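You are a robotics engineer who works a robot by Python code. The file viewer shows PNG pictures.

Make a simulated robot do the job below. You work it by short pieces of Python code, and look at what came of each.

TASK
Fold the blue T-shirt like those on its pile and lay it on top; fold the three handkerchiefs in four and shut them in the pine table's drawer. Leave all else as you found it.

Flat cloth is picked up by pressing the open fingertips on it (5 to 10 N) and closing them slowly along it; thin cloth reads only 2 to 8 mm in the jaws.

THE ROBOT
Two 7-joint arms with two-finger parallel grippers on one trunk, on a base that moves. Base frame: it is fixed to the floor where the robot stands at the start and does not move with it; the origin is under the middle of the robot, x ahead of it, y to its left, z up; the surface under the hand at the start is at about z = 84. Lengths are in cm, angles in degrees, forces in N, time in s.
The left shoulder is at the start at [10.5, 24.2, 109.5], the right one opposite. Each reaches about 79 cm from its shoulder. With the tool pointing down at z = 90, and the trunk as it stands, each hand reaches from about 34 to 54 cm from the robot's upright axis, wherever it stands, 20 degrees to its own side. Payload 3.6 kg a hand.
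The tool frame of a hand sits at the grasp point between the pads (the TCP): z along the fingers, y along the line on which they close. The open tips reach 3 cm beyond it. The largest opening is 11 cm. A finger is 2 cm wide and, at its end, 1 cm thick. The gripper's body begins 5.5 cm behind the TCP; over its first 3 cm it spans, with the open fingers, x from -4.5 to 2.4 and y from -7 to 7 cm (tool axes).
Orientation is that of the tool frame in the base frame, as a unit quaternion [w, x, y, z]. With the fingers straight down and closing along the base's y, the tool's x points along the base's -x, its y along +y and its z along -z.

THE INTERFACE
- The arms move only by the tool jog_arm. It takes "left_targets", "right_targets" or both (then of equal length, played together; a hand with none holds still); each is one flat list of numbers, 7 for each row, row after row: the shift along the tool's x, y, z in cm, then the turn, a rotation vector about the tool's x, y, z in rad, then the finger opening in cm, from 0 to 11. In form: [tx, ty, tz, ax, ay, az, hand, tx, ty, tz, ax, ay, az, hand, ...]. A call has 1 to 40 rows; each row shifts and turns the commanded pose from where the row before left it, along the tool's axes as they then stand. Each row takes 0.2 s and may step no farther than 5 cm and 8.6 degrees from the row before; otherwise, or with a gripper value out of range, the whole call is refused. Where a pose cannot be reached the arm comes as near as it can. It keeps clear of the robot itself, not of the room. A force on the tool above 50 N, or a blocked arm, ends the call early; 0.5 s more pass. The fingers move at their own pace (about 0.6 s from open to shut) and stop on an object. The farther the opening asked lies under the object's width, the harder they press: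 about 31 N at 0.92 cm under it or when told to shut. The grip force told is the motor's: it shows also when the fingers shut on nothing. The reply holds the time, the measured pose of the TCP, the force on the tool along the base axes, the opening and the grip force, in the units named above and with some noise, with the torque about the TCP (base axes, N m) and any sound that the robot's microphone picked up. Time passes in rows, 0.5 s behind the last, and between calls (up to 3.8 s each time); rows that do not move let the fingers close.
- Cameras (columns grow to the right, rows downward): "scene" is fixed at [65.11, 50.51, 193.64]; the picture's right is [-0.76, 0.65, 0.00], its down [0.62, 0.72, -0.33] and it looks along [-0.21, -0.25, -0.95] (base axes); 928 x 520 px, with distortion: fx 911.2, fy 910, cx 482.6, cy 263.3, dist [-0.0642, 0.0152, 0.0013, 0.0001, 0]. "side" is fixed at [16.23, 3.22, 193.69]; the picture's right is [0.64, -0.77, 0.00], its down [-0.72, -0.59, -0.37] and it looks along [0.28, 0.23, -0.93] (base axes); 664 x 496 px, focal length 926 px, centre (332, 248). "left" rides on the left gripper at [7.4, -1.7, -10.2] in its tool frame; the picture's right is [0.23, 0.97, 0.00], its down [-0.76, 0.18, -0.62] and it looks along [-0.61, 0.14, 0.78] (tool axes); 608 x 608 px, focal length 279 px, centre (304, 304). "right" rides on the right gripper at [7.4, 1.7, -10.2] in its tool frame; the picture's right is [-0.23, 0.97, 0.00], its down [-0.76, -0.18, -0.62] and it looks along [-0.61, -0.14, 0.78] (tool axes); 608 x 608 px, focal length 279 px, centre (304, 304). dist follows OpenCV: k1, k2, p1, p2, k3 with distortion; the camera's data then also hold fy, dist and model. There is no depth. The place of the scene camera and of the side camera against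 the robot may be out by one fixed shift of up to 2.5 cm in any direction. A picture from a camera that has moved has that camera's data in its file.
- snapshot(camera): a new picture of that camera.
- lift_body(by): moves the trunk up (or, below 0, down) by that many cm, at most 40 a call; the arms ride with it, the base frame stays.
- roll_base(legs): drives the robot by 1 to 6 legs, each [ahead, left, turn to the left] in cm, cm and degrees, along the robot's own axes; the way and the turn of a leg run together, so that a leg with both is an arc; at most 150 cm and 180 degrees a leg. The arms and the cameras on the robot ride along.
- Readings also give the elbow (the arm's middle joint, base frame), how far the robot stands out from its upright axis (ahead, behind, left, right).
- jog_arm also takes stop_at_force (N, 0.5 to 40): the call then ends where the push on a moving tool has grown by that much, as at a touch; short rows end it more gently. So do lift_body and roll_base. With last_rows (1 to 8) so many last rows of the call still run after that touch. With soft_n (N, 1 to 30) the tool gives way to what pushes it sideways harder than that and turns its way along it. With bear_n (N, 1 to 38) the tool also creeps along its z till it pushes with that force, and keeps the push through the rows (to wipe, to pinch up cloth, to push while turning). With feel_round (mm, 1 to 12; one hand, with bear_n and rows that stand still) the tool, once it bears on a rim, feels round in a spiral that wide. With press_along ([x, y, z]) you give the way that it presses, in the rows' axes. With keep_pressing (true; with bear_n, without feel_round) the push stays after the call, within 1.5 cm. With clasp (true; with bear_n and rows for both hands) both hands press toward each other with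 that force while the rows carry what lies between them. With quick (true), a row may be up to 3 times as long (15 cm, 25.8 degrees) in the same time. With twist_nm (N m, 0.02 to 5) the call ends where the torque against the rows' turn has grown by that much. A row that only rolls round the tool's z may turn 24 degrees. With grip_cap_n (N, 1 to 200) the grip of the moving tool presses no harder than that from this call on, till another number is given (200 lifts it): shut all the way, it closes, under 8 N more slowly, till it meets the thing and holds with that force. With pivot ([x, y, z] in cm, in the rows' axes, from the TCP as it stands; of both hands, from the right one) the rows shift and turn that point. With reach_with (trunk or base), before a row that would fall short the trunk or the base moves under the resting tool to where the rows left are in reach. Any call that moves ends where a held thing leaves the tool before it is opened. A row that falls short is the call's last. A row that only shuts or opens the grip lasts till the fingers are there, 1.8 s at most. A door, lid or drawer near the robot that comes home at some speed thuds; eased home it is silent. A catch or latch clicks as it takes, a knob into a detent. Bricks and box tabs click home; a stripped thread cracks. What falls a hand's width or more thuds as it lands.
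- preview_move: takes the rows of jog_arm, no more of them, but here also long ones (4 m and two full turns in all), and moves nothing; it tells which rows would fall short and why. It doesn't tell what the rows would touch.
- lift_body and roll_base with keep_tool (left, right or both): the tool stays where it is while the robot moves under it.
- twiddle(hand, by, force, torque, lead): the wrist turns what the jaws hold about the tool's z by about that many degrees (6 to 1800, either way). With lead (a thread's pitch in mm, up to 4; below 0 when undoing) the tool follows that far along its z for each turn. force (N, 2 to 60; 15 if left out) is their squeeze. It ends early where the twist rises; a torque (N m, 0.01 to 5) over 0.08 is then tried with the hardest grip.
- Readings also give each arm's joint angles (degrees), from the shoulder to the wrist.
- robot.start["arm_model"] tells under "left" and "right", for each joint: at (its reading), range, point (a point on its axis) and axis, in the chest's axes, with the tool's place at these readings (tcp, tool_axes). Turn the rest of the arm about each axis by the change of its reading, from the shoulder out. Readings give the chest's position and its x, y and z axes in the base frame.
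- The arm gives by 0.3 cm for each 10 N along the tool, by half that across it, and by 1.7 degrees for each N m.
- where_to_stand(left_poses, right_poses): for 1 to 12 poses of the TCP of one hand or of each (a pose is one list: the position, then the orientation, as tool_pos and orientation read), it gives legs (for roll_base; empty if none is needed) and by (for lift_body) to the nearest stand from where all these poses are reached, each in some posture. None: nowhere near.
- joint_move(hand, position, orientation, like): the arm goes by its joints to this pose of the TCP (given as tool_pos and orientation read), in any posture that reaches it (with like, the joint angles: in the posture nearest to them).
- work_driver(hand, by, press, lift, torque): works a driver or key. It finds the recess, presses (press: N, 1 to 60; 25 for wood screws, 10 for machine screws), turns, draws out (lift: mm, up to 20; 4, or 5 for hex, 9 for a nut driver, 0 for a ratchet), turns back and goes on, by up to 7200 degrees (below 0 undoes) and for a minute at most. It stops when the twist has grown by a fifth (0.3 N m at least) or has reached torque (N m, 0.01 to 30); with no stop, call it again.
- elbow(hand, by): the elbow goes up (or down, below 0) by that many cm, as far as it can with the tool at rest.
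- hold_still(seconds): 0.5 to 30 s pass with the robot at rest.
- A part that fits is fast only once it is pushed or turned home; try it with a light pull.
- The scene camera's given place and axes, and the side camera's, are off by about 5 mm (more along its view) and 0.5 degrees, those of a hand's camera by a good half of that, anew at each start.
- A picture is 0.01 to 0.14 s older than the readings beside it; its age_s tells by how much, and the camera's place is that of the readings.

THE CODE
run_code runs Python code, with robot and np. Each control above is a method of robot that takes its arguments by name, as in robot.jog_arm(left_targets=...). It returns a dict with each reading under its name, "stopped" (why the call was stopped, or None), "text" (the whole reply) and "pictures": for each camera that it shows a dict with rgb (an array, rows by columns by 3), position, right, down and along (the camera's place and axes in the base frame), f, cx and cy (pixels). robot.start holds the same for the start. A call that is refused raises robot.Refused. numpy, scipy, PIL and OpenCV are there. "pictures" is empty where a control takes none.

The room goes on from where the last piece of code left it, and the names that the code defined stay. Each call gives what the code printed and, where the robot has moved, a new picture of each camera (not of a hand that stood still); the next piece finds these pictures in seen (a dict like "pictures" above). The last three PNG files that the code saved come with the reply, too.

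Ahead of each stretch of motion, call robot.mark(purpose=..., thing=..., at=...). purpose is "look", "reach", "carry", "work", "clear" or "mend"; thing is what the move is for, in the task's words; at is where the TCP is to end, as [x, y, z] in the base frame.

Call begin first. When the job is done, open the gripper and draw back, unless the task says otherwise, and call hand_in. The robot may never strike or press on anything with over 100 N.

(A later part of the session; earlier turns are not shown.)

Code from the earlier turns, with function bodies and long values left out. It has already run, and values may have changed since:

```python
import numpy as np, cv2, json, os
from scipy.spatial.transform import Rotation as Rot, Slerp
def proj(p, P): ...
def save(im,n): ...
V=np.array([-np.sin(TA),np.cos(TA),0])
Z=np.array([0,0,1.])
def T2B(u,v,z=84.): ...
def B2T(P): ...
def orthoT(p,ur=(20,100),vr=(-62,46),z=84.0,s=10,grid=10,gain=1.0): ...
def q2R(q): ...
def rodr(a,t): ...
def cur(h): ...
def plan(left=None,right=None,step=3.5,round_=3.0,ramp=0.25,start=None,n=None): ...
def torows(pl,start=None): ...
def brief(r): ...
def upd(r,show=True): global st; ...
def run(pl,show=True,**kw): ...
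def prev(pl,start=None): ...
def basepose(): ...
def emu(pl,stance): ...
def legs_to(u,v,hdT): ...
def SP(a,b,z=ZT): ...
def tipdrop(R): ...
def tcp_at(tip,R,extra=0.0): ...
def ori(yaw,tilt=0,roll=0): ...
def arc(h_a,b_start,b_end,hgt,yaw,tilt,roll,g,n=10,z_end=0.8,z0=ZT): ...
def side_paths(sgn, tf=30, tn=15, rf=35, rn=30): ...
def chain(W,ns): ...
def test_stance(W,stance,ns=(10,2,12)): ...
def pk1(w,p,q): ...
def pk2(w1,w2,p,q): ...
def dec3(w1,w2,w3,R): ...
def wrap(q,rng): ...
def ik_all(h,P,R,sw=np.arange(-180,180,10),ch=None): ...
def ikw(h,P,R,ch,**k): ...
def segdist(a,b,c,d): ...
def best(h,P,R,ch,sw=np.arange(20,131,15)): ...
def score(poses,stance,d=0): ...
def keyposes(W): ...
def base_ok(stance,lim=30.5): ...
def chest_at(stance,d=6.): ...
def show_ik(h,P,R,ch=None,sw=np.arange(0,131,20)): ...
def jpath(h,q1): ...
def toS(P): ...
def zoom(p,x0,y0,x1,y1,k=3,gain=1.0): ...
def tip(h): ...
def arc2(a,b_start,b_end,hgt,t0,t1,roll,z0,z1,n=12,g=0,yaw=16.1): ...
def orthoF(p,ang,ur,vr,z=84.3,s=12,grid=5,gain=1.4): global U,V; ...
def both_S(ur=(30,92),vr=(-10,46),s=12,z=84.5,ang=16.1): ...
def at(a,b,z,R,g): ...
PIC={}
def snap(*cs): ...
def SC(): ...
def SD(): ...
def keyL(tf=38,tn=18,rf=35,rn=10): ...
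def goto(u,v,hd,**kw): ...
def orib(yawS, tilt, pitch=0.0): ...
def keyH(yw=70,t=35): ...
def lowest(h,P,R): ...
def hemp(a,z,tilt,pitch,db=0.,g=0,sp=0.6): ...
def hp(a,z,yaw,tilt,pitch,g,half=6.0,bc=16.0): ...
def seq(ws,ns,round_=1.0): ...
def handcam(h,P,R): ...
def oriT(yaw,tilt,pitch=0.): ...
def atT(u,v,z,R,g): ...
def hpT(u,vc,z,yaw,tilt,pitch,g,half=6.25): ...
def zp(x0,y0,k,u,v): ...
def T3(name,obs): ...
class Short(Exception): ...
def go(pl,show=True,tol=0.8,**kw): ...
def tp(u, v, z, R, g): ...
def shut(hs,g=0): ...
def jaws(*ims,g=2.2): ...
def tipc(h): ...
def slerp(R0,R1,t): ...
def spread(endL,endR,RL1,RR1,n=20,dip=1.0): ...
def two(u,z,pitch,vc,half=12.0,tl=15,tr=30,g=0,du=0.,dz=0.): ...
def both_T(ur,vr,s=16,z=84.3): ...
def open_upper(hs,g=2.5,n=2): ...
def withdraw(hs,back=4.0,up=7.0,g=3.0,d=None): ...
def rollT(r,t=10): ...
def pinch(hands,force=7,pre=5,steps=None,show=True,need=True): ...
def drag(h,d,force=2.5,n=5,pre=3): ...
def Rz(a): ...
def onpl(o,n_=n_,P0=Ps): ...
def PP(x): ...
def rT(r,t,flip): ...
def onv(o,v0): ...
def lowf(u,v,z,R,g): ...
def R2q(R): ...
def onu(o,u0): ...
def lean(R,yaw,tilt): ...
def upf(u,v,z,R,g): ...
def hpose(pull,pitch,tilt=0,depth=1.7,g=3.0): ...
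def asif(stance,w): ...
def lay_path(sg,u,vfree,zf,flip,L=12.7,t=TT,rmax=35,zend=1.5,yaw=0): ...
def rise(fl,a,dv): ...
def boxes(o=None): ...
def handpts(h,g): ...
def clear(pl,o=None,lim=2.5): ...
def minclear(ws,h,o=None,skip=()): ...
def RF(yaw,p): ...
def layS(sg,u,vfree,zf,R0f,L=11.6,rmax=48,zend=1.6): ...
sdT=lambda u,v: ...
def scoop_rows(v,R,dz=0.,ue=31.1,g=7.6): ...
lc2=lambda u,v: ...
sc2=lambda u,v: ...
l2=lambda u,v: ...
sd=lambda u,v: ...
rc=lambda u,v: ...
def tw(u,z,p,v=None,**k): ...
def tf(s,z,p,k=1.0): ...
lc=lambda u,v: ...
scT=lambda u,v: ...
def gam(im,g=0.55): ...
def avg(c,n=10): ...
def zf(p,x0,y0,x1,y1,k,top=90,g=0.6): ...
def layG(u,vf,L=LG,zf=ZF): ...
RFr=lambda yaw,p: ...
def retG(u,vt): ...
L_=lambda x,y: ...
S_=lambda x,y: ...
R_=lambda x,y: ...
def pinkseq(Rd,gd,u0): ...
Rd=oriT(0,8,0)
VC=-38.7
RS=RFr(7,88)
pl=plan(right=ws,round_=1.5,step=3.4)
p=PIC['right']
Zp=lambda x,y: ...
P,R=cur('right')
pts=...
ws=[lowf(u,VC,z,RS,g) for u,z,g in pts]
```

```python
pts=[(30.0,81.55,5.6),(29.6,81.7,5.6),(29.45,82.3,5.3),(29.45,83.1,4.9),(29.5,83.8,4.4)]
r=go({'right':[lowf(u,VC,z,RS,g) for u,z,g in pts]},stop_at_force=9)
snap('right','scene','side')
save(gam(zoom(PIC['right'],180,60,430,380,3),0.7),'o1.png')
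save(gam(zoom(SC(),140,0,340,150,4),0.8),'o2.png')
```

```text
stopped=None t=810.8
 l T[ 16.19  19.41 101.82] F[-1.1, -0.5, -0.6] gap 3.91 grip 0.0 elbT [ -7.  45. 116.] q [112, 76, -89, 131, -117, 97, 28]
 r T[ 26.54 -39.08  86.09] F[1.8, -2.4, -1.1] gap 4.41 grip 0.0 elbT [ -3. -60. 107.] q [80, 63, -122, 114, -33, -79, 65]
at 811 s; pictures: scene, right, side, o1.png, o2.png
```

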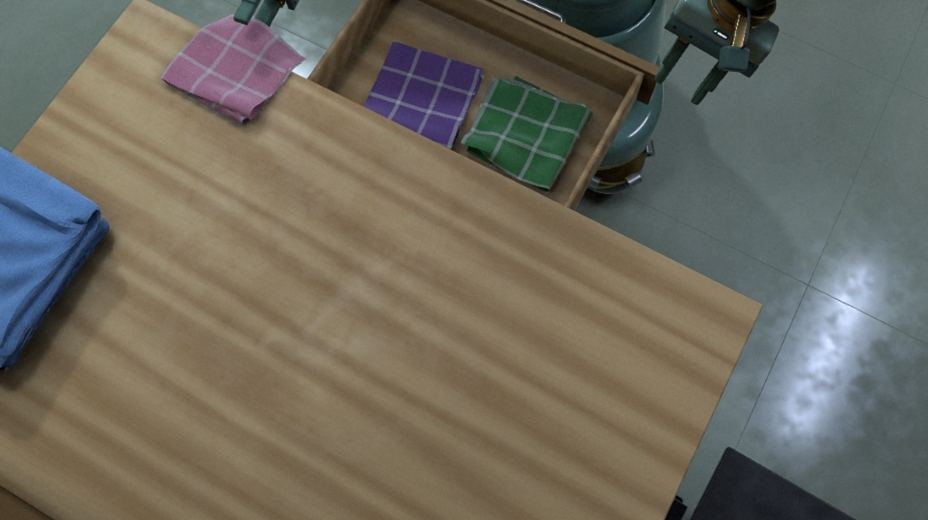

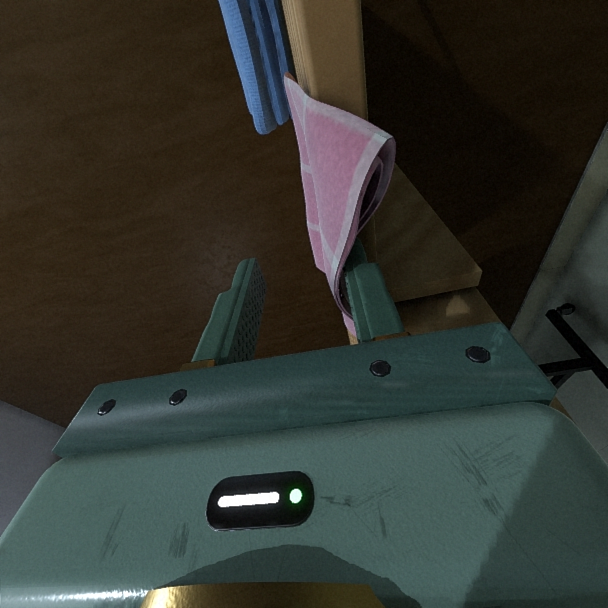

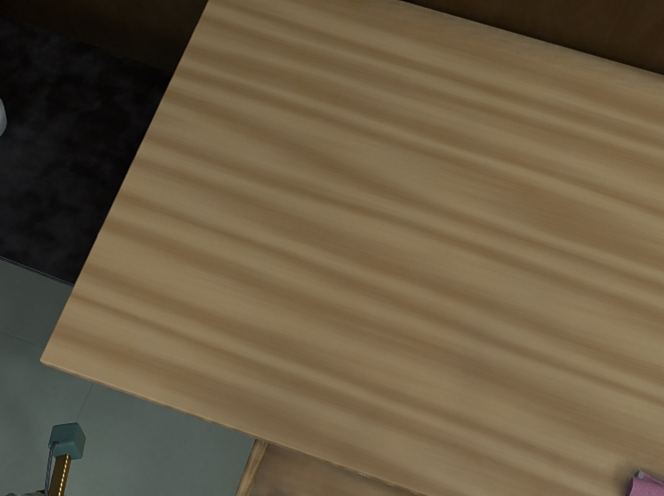

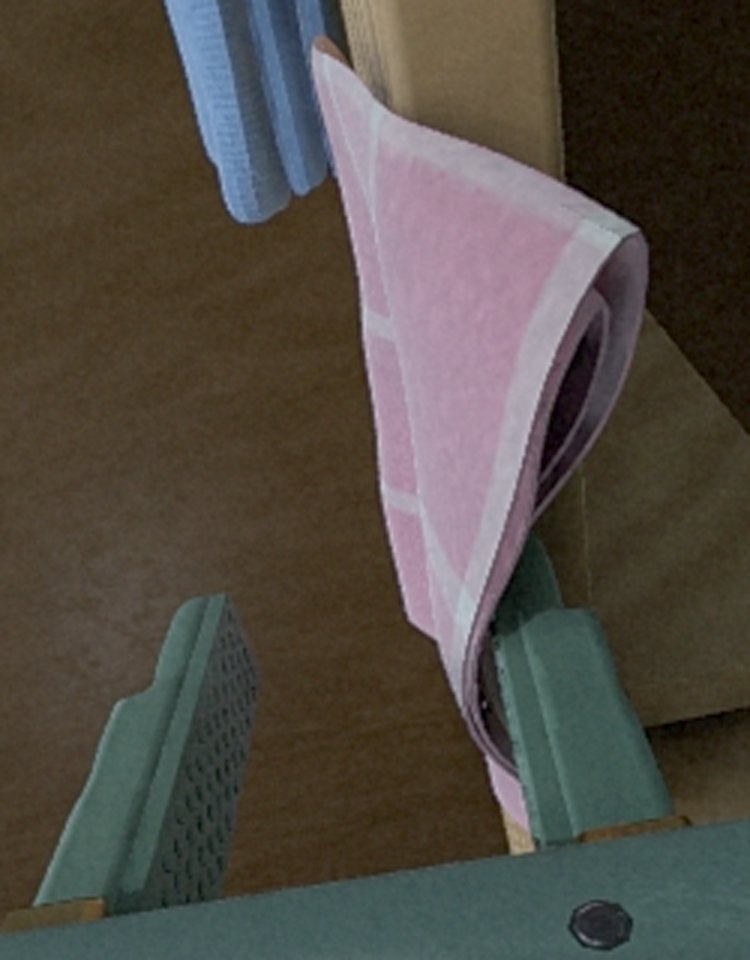

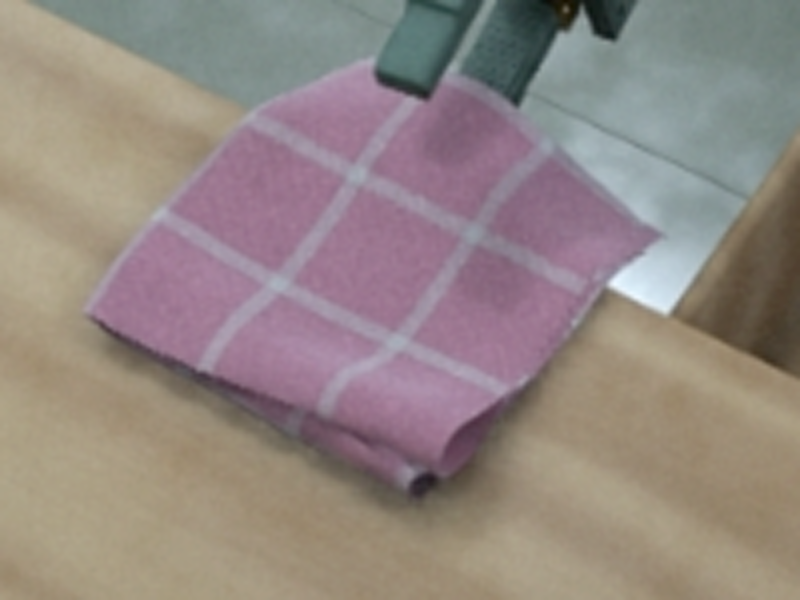

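```python
pts=[(29.6,83.95,3.2),(29.7,84.05,2.0),(29.7,84.1,0.9),(29.7,84.1,0),(29.7,84.1,0),(29.7,84.1,0)]
r=go({'right':[lowf(u,VC,z,RS,g) for u,z,g in pts]})
snap('right','scene','side')
save(gam(zoom(PIC['right'],180,60,430,380,3),0.7),'o1.png')
save(np.hstack([orthoT(SC(),(20,46),(-52,-24),84.4,18,5,1.5),orthoT(SC(),(5,33),(-28,14),74.8,18*26/28,5,1.5)[:468]]),'o2.png')
```

```text
stopped=None t=812.0
 l T[ 16.18  19.41 101.83] F[-1.2, -0.6, -0.6] gap 3.91 grip 0.1 elbT [ -7.  45. 116.] q [112, 76, -89, 131, -117, 97, 28]
 r T[ 26.7  -39.09  84.22] F[1.9, -2.3, -0.5] gap 0.34 grip 20.6 elbT [ -2. -59. 105.] q [77, 61, -122, 110, -34, -80, 68]
at 812 s; pictures: scene, right, side, o1.png, o2.png
```

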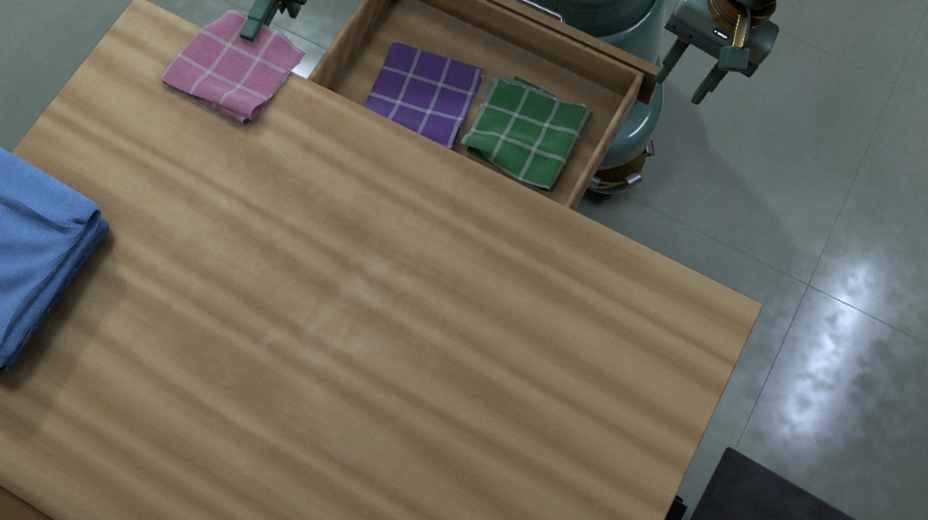

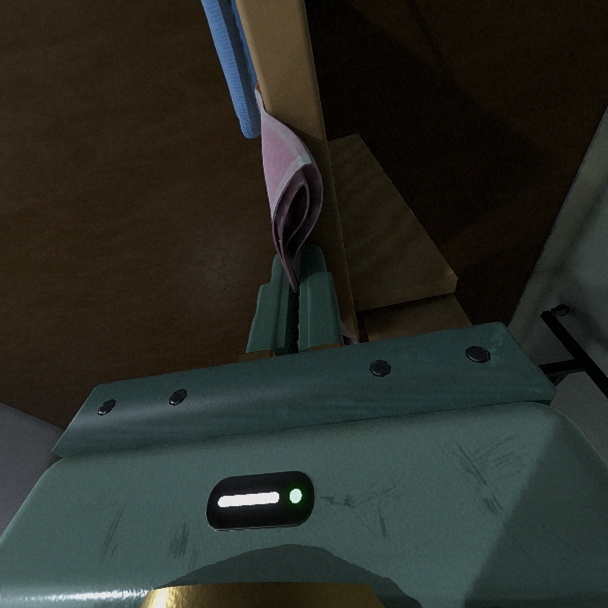

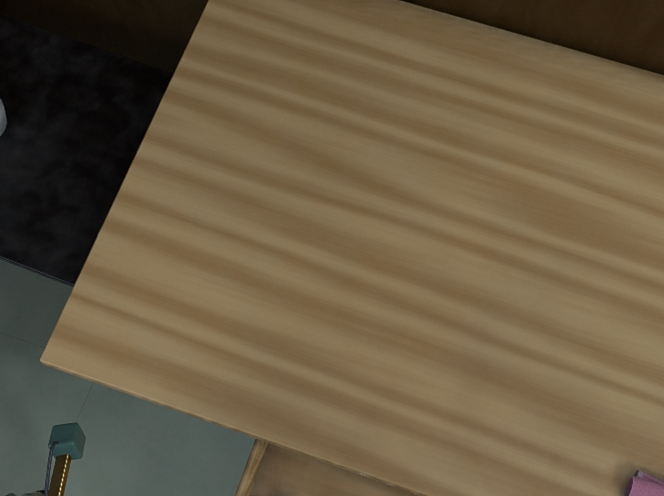

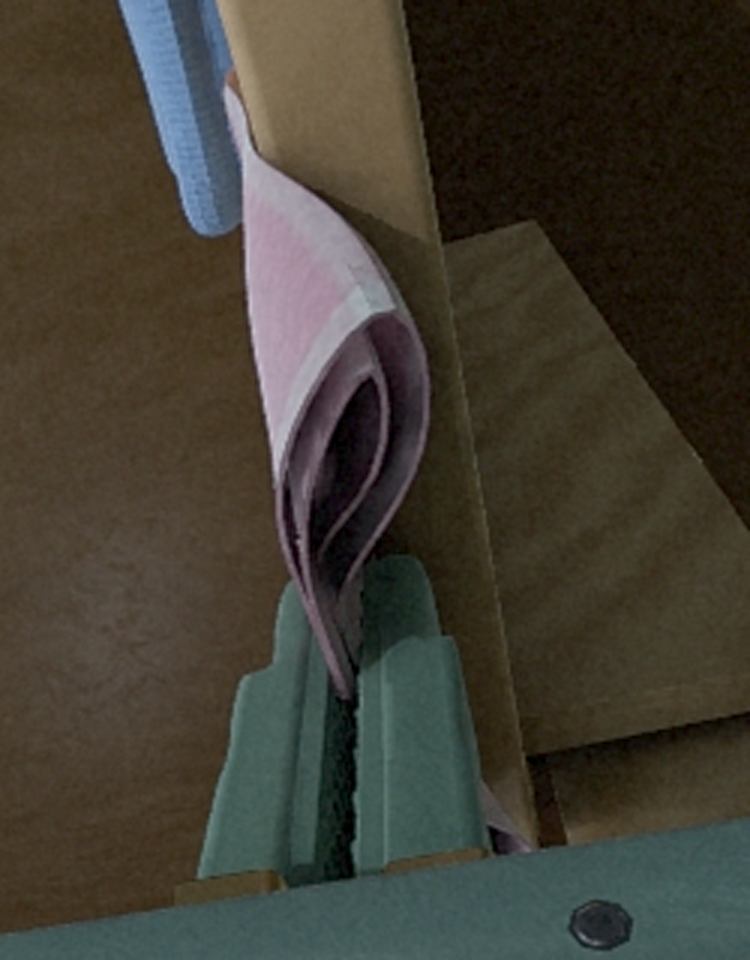

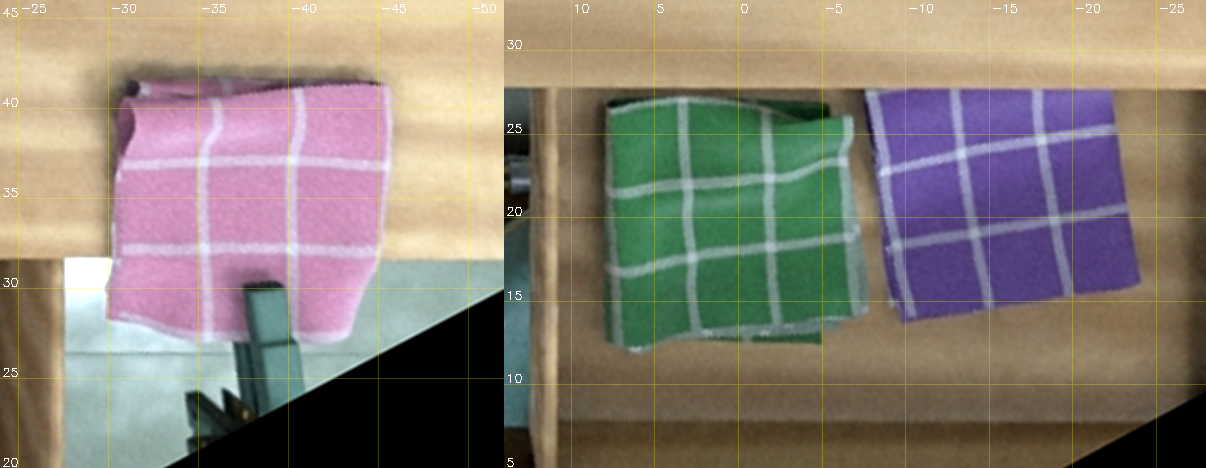

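```python
YP=9; TP=7.5; LP=11.3; ZP=74.6
def layP(L=LP,c=(21.6,-23.3),zf=ZP):
    d=np.array([-np.sin(np.radians(YP)),np.cos(np.radians(YP))])
    return [tp(c[0]+d[0]*s,c[1]+d[1]*s,zf+z,Rz(YP)@rT(-r,TP,0),0) for s,z,r in [(-1.5,L+3.0,5),(0.8,L-0.6,10),(5.0,L-3.2,22),(9.0,L*0.45,36),(L-0.3,2.3,47)]]
wp=layP(); clear({'right':wp},lim=4)
def carryP(stn):
    R0=Rz(YP)@rT(-3,TP,0)
    e=asif(stn,tp(21.8,-24.8,97.5,R0,0))
    return [tp(30.6,VC,88.5,slerp(RS,R0,0.12),0),tp(32,VC-1,94,slerp(RS,R0,0.42),0),tp(31,VC-3,98,slerp(RS,R0,0.78),0),e]
for stn in [(-32,12,0),(-30,8,0),(-26,4,0),(-26,-9,0)]:
    ws=carryP(stn)+[asif(stn,w) for w in wp]+[asif(stn,(wp[-1][0]+V*5+Z*2,wp[-1][1],2.5))]
    pl=plan(right=ws,round_=1.5)
    print(stn,[score([{'right':w[:2]}],stn)[0] for w in wp],prev(pl))
```

```text
right {('fing', 'floor'): (1.8, 4), ('body', 'floor'): (3.0, 4), ('cam', 'panel'): (1.6, 4), ('cam', 'front'): (0.7, 4)}
(-32, 12, 0) [np.float64(27.0), np.float64(34.0), np.float64(33.0), np.float64(27.0), np.float64(27.3)] every row is in reach
(-30, 8, 0) [np.float64(30.4), np.float64(30.5), np.float64(29.1), np.float64(28.9), np.float64(28.2)] every row is in reach
(-26, 4, 0) [np.float64(22.4), np.float64(20.8), np.float64(22.0), np.float64(30.3), np.float64(22.6)] every row is in reach
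(-26, -9, 0) [np.float64(25.3), np.float64(27.3), np.float64(35.6), np.float64(20.5), np.float64(9.5)] every row is in reach
at 812 s; pictures: scene, side
```

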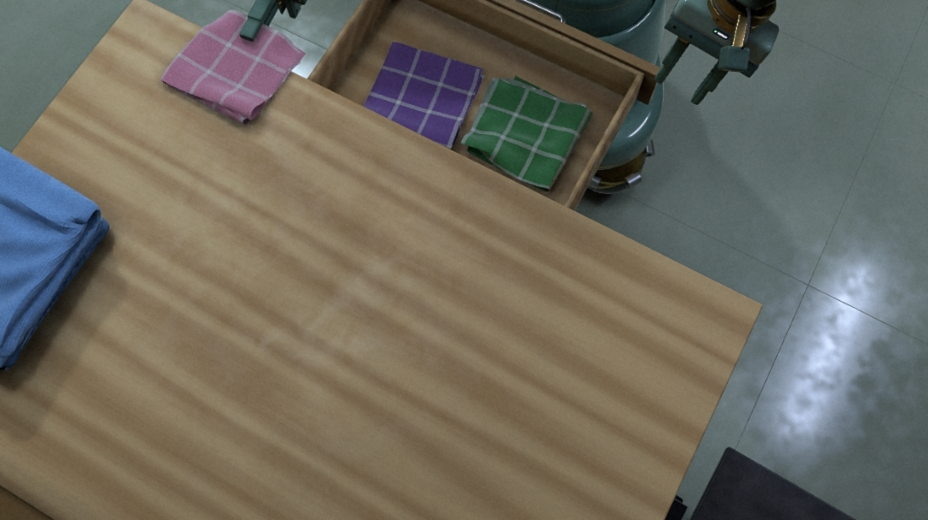

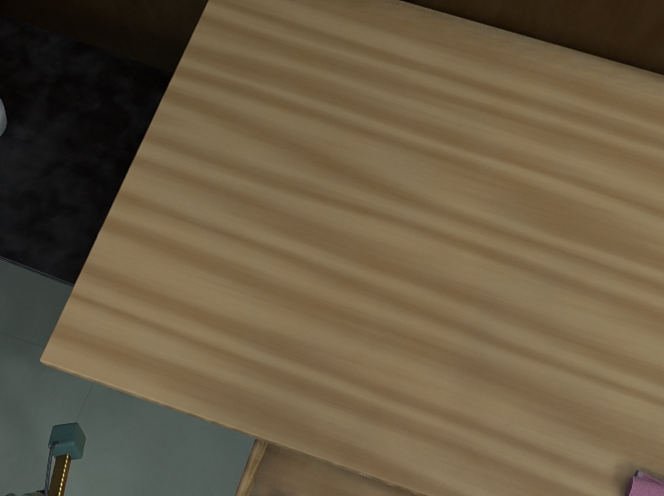

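```python
for YP in (5,3):
    wp=layP(c=(21.8,-23.3)); print(YP); clear({'right':wp},lim=4)
YP=4
wp=layP(c=(21.8,-23.3))
STN=(-32,12,0)
ws=carryP(STN); pl=plan(right=ws,step=2.6,round_=2.0); print(len(pl['right']),prev(pl)); clear(pl,lim=3)
print([B2T(w[0]+3*w[1][:,2]).round(1) for w in ws])
```

```text
5
right {('fing', 'floor'): (1.8, 4), ('body', 'floor'): (3.0, 4), ('cam', 'panel'): (3.1, 4), ('cam', 'front'): (2.1, 4)}
3
right {('fing', 'floor'): (1.8, 4), ('body', 'floor'): (3.0, 4), ('cam', 'panel'): (3.8, 4), ('cam', 'front'): (2.8, 4)}
24 every row is in reach
right {('fing', 'slab'): (1.1, 1)}
[array([ 30.6, -38.7,  88.5]), array([ 32. , -39.7,  94. ]), array([ 31. , -41.7,  98. ]), array([ 27.5, -46. ,  97.5])]
at 812 s; pictures: scene, side
```

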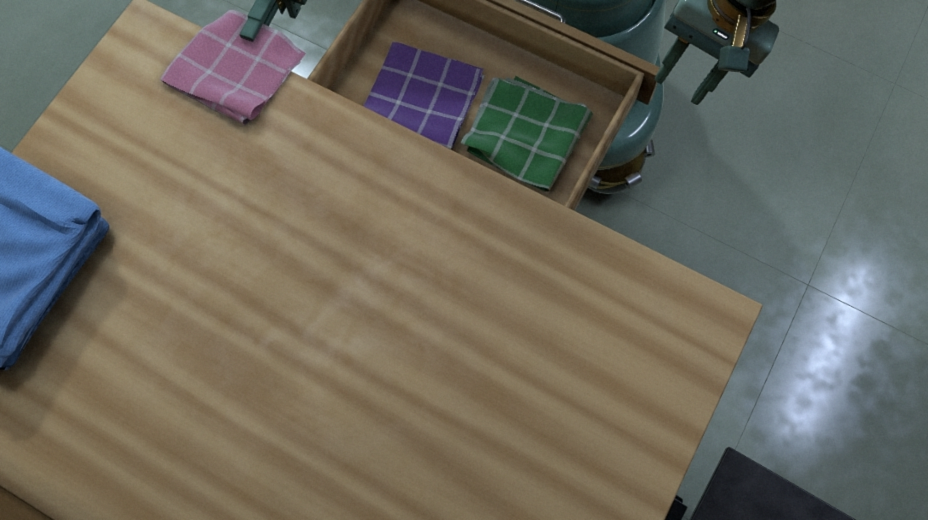

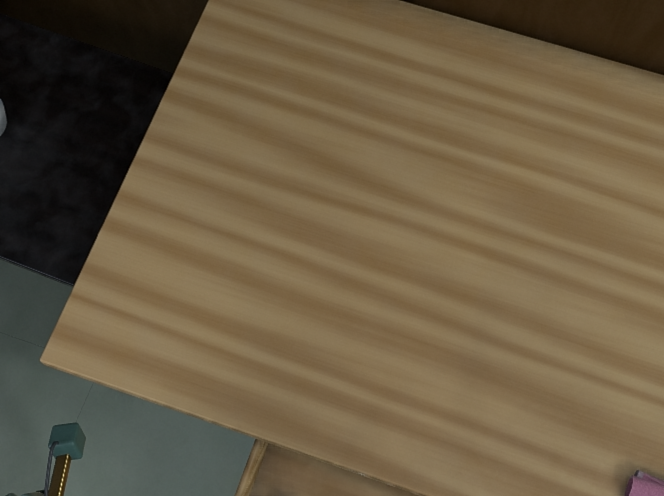

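```python
Rk=lambda d,y=0: Rz(y)@rodr(V,np.radians(d))@RS
R0=Rz(YP)@rT(-3,TP,0)
print(np.degrees(Rot.from_matrix(Rk(88,-86).T@R0).magnitude()))
e=asif(STN,tp(21.8,-24.8,97.5,R0,0))
ws=[tp(30.3,VC,88.3,Rk(14),0),tp(32,VC,93.5,Rk(45),0),tp(32.5,VC-0.5,97.3,Rk(75,-10),0),tp(30.5,VC-3.5,98,Rk(86,-48),0),e]
pl=plan(right=ws,step=2.8,round_=2.0); print(len(pl['right'])); clear(pl,lim=3)
print(prev(plan(right=ws+[asif(STN,w) for w in wp],round_=1.5)))
robot.mark(purpose='carry',thing='pink handkerchief',at=[float(x) for x in wp[-1][0]])
r=go(pl)
snap('right','scene','left')
save(gam(zoom(PIC['right'],150,60,460,380,3),0.7),'o1.png')
```

```text
3.036115781838043
30
right {('fing', 'slab'): (1.1, 1)}
every row is in reach
stopped=None t=818.5
 l T[ 16.19  19.41 101.82] F[-1.0, -0.5, -1.0] gap 3.91 grip 0.1 elbT [ -7.  45. 116.] q [112, 76, -89, 131, -117, 97, 28]
 r T[ 27.12 -45.83 100.45] F[-0.1, 0.1, -0.7] gap 0.34 grip 21.5 elbT [ -1. -59. 122.] q [134, 58, -125, 98, 127, -92, 58]
at 819 s; pictures: scene, right, side, o1.png
```

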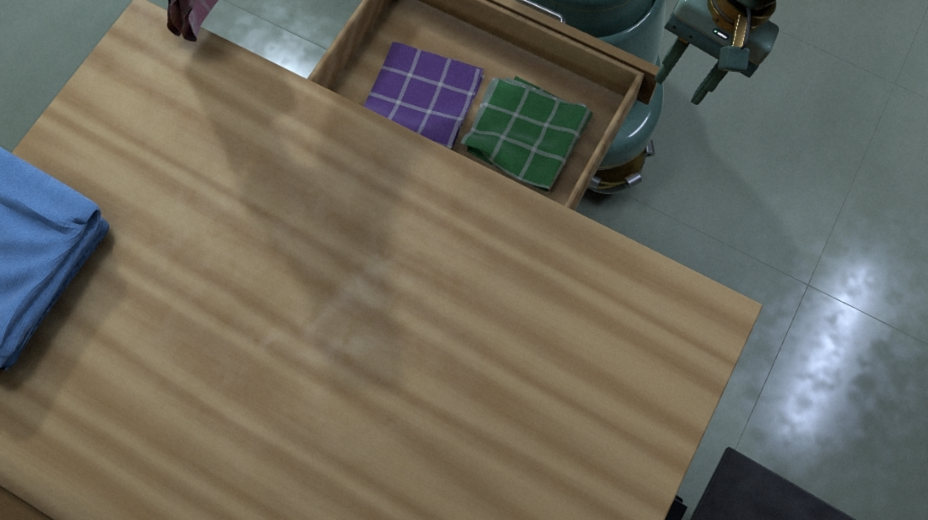

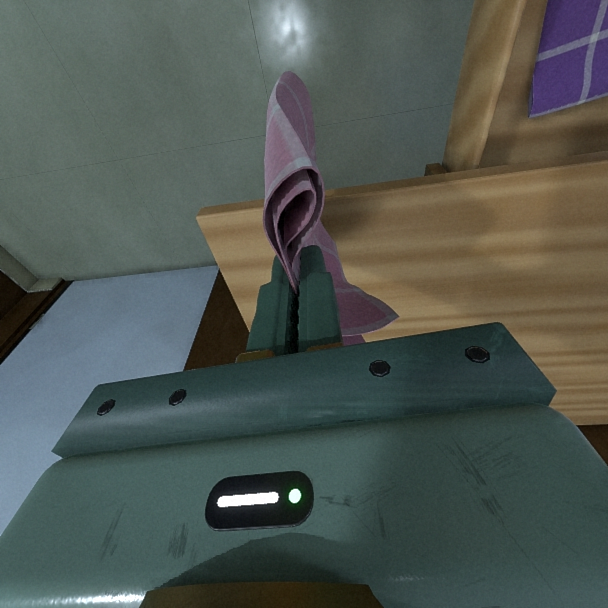

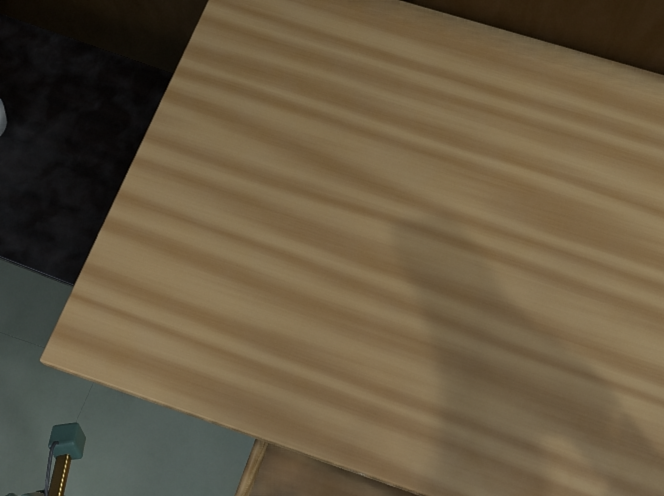

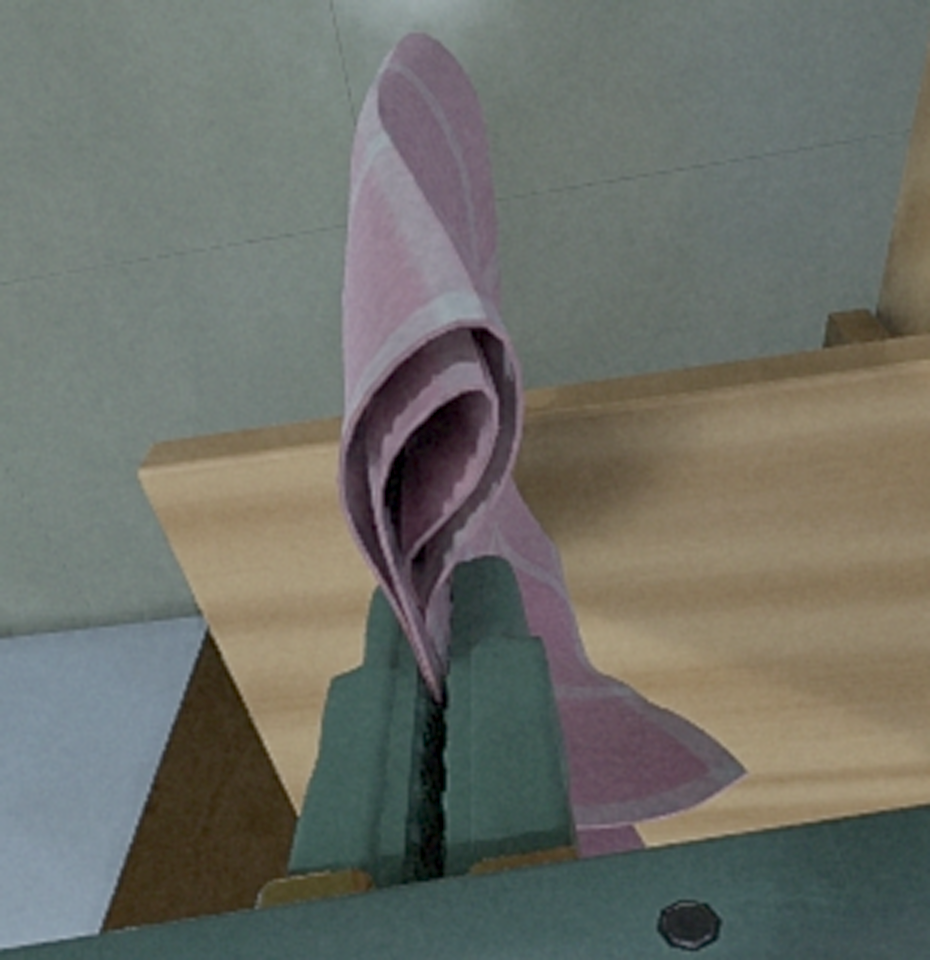

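```python
r=goto(-32,12,0)
print(brief(r))
snap('right','scene','left','side')
q=avg('scene',4); save(zf(q,300,0,480,130,5,200,0.8),'o1.png')
save(gam(zoom(PIC['left'],380,100,608,330,4),0.7),'o2.png')
save(gam(zoom(PIC['right'],150,60,460,380,3),0.7),'o3.png')
```

```text
base [-32.1  12.1   0. ] -0.4 None
stopped=None t=820.9
 l T[ 10.67  40.16 101.84] F[-1.2, -0.5, -0.8] gap 3.91 grip 0.1 elbT [-13.  66. 116.] q [112, 76, -89, 131, -117, 97, 28]
 r T[ 21.02 -25.13 100.44] F[0.7, -0.3, -0.7] gap 0.34 grip 21.0 elbT [ -7. -38. 122.] q [134, 58, -125, 98, 127, -92, 58]
at 822 s; pictures: scene, right, left, side, o1.png, o2.png, o3.png
```

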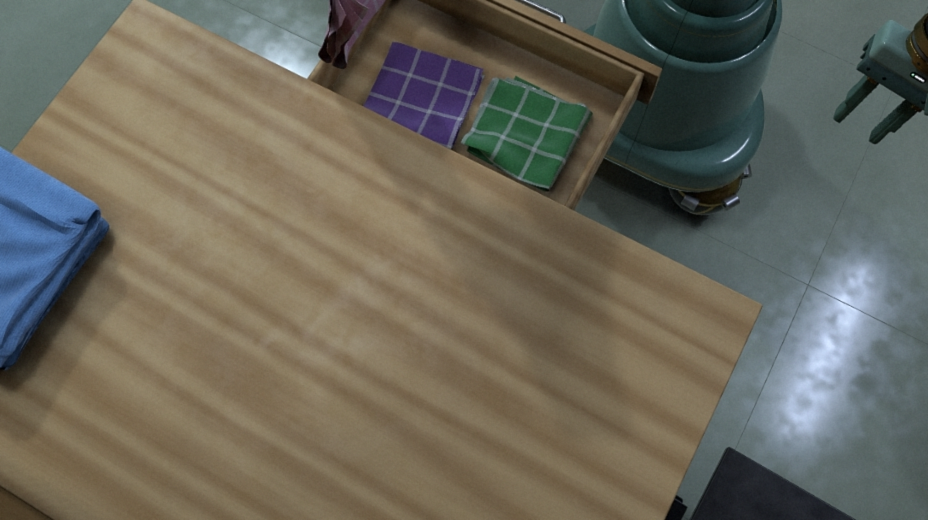

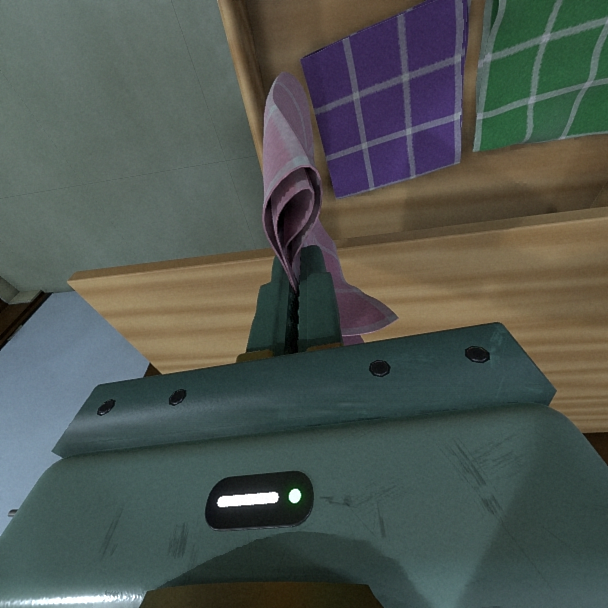

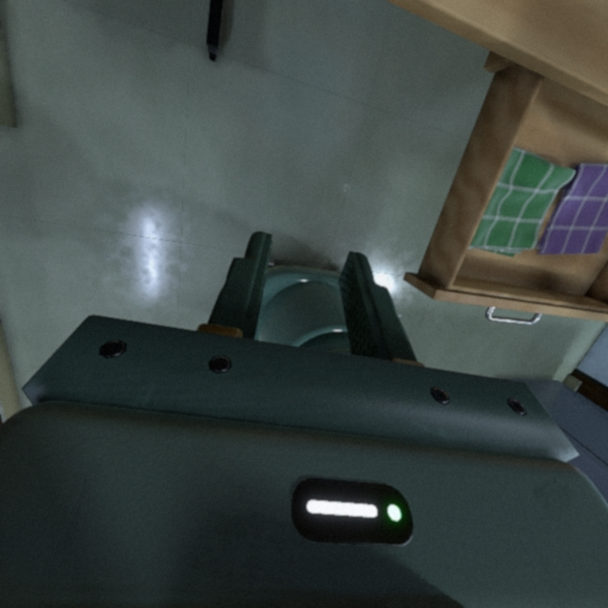

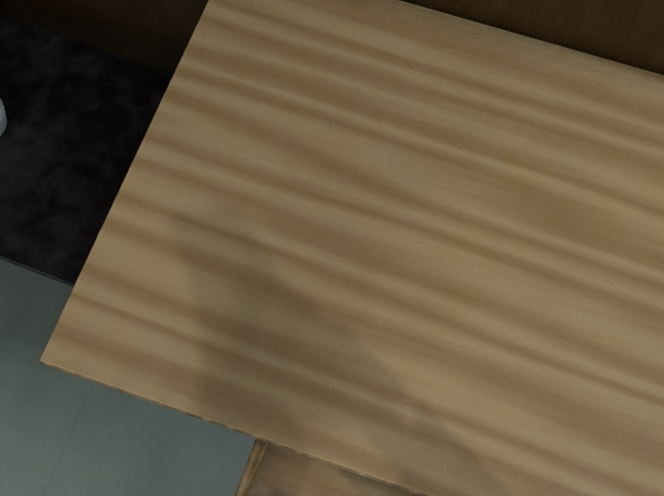

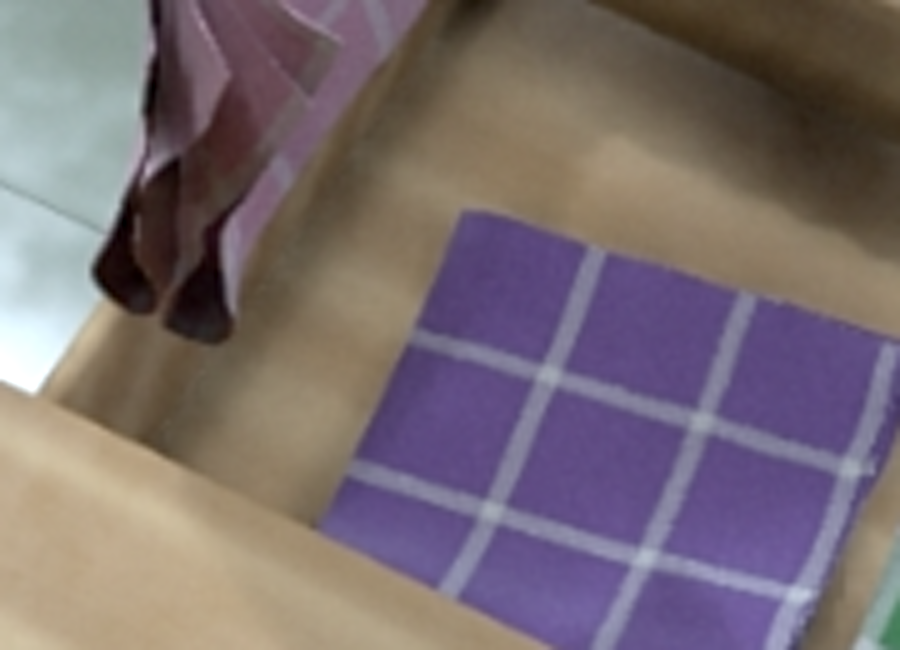

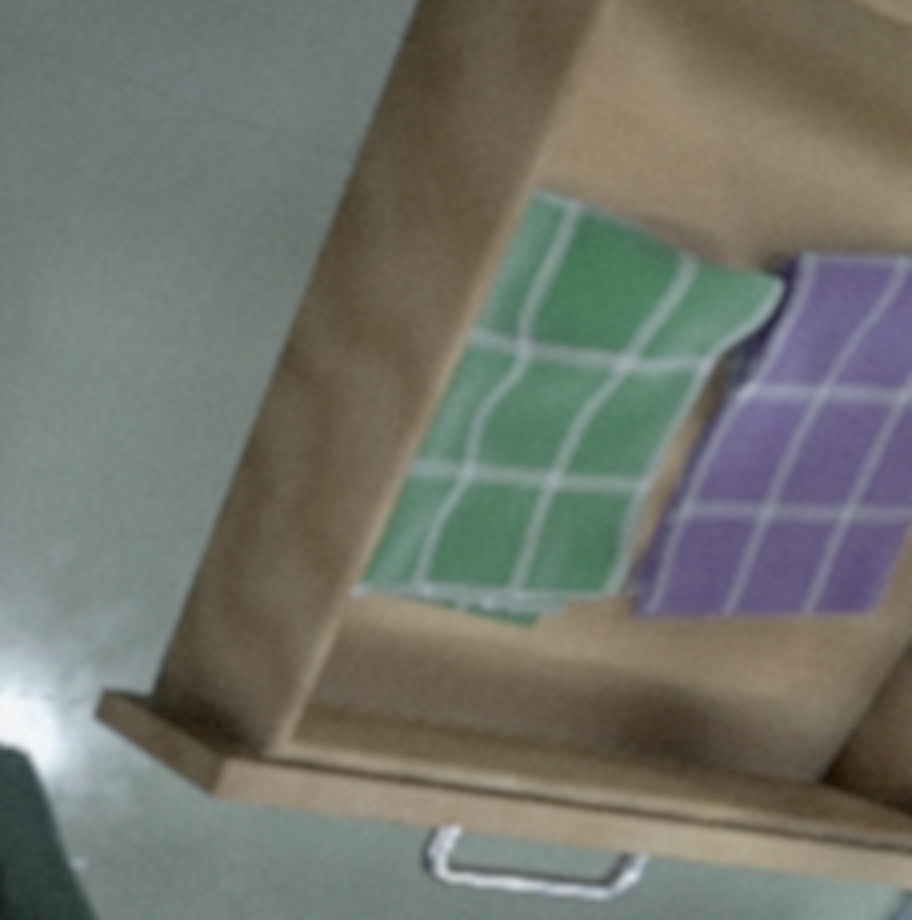

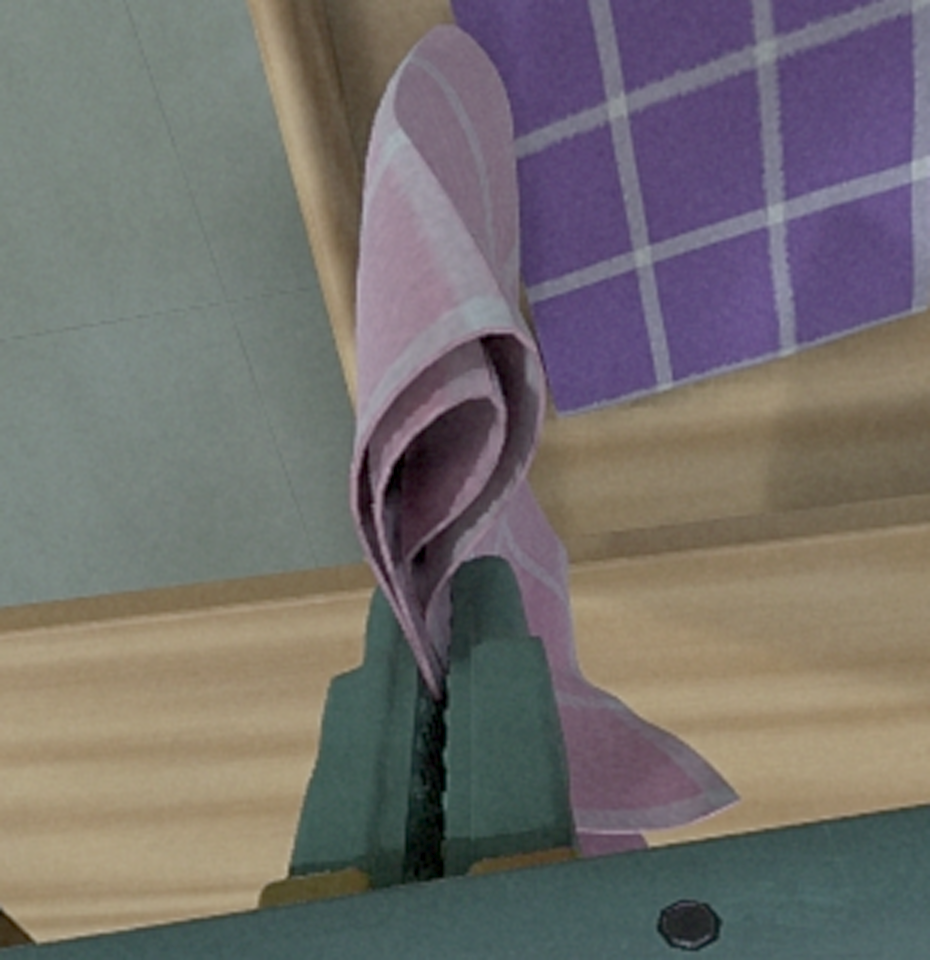

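```python
S_=lambda x,y:(q,)+zp(300,0,5,x,y); R_=lambda x,y:(PIC['right'],)+zp(150,60,3,x,y)
T3('corner a',[R_(738,797),S_(340,45)]); T3('corner b',[R_(738,797),S_(308,100)])
print([onu(S_(205,342),u0).round(1) for u0 in (28,29,30)],[onu(S_(130,312),u0).round(1) for u0 in (28,29,30)])
print([onu(R_(447,25),u0).round(1) for u0 in (14,15,16)], B2T(tipc('right')))
save(orthoT(PIC['right'],(8,34),(-32,0),74.5,20,5,1.4),'o1.png')
YP=8; LP=11.0
def layN(L=LP,c=(19.9,-9.7),zf=ZP,rm=28):
    d=-np.array([-np.sin(np.radians(YP)),np.cos(np.radians(YP))])
    return [tp(c[0]+d[0]*s,c[1]+d[1]*s,zf+z,Rz(YP)@rT(r,TP,0),0) for s,z,r in [(-1.5,L+3.0,5),(0.8,L-0.4,10),(5.0,L-3.0,18),(8.8,L*0.48,25),(L-0.5,2.5,rm)]]
wp=layN()
ws=[tp(20.5,-15,94,Rz(YP)@rT(2,TP,0),0)]+wp
pl=plan(right=ws,step=2.0,round_=1.5); print(len(pl['right']),prev(pl)); clear(pl,lim=4)
```

```text
corner a [ 25.9 -19.9  98.8] [0.51 0.51]
corner b [ 27.1 -19.9  98. ] [0.25 0.25]
[array([ 28. , -24.3,  84.3]), array([ 29. , -23.3,  86.6]), array([ 30. , -22.3,  88.8])] [array([ 28. , -26.8,  83.9]), array([ 29. , -25.8,  86.2]), array([ 30. , -24.7,  88.4])]
[array([ 14. , -24.3,  93. ]), array([ 15. , -24.8,  83.3]), array([ 16. , -25.4,  73.6])] [ 21.42171704 -25.27240031  97.46956525]
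21 every row is in reach
right {('body', 'rwall'): (1.3, 20), ('fing', 'floor'): (2.2, 20), ('fing', 'rwall'): (3.7, 20)}
at 822 s; pictures: scene, side, o1.png
```

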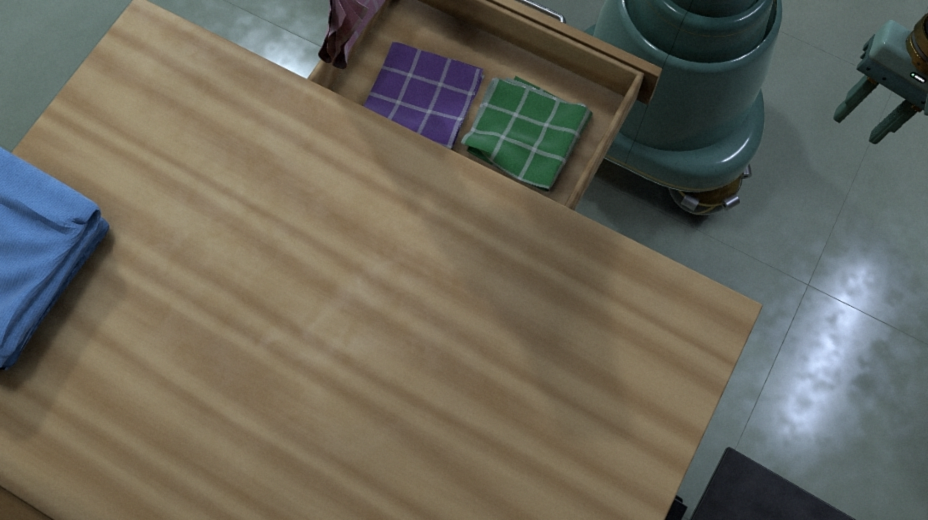

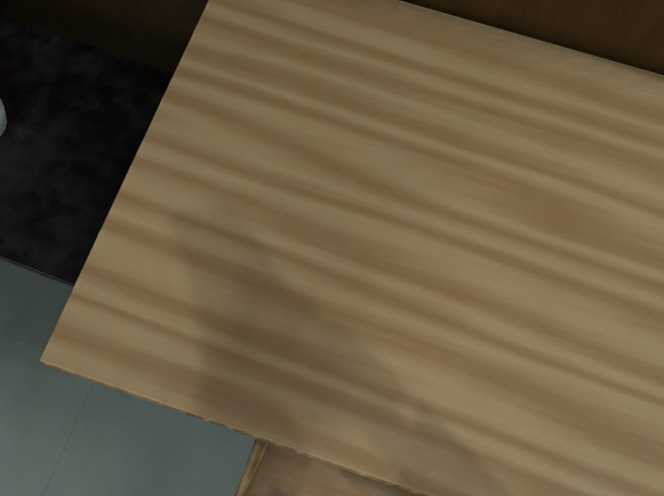

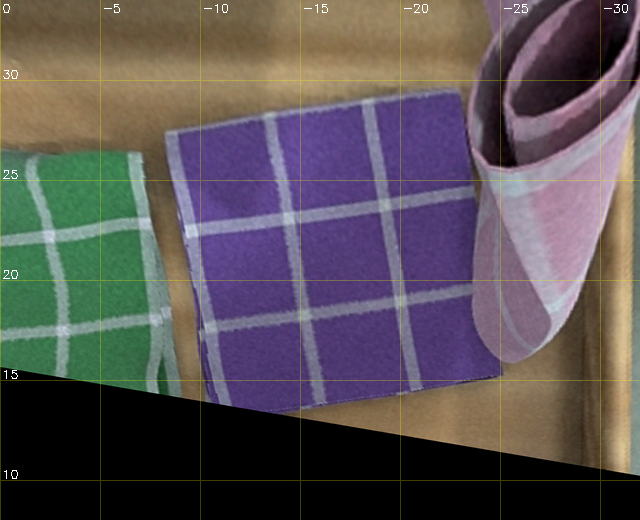

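```python
wp=layN(c=(19.5,-10.0),L=11.1)
ws=[tp(20.3,-15,94,Rz(YP)@rT(2,TP,0),0)]+wp
pl=plan(right=ws,step=1.8,round_=1.5); print(len(pl['right']))
robot.mark(purpose='carry',thing='pink handkerchief',at=[float(x) for x in wp[-1][0]])
r=go(pl)
snap('right','scene','left')
q=avg('scene',4); save(zf(q,330,0,530,170,5,200,0.8),'o1.png')
save(gam(zoom(PIC['right'],150,0,560,380,2.5),0.7),'o3.png')
```

```text
23
stopped=None t=827.5
 l T[ 10.64  40.22 101.86] F[-1.0, -0.5, -0.8] gap 3.91 grip 0.1 elbT [-13.  66. 116.] q [112, 76, -89, 131, -117, 97, 28]
 r T[ 20.76 -21.79  79.77] F[-0.1, 0.1, 1.0] gap 0.34 grip 21.4 elbT [ -5. -37. 110.] q [92, 59, -110, 80, 139, -60, 13]
at 828 s; pictures: scene, right, side, o1.png, o3.png
```

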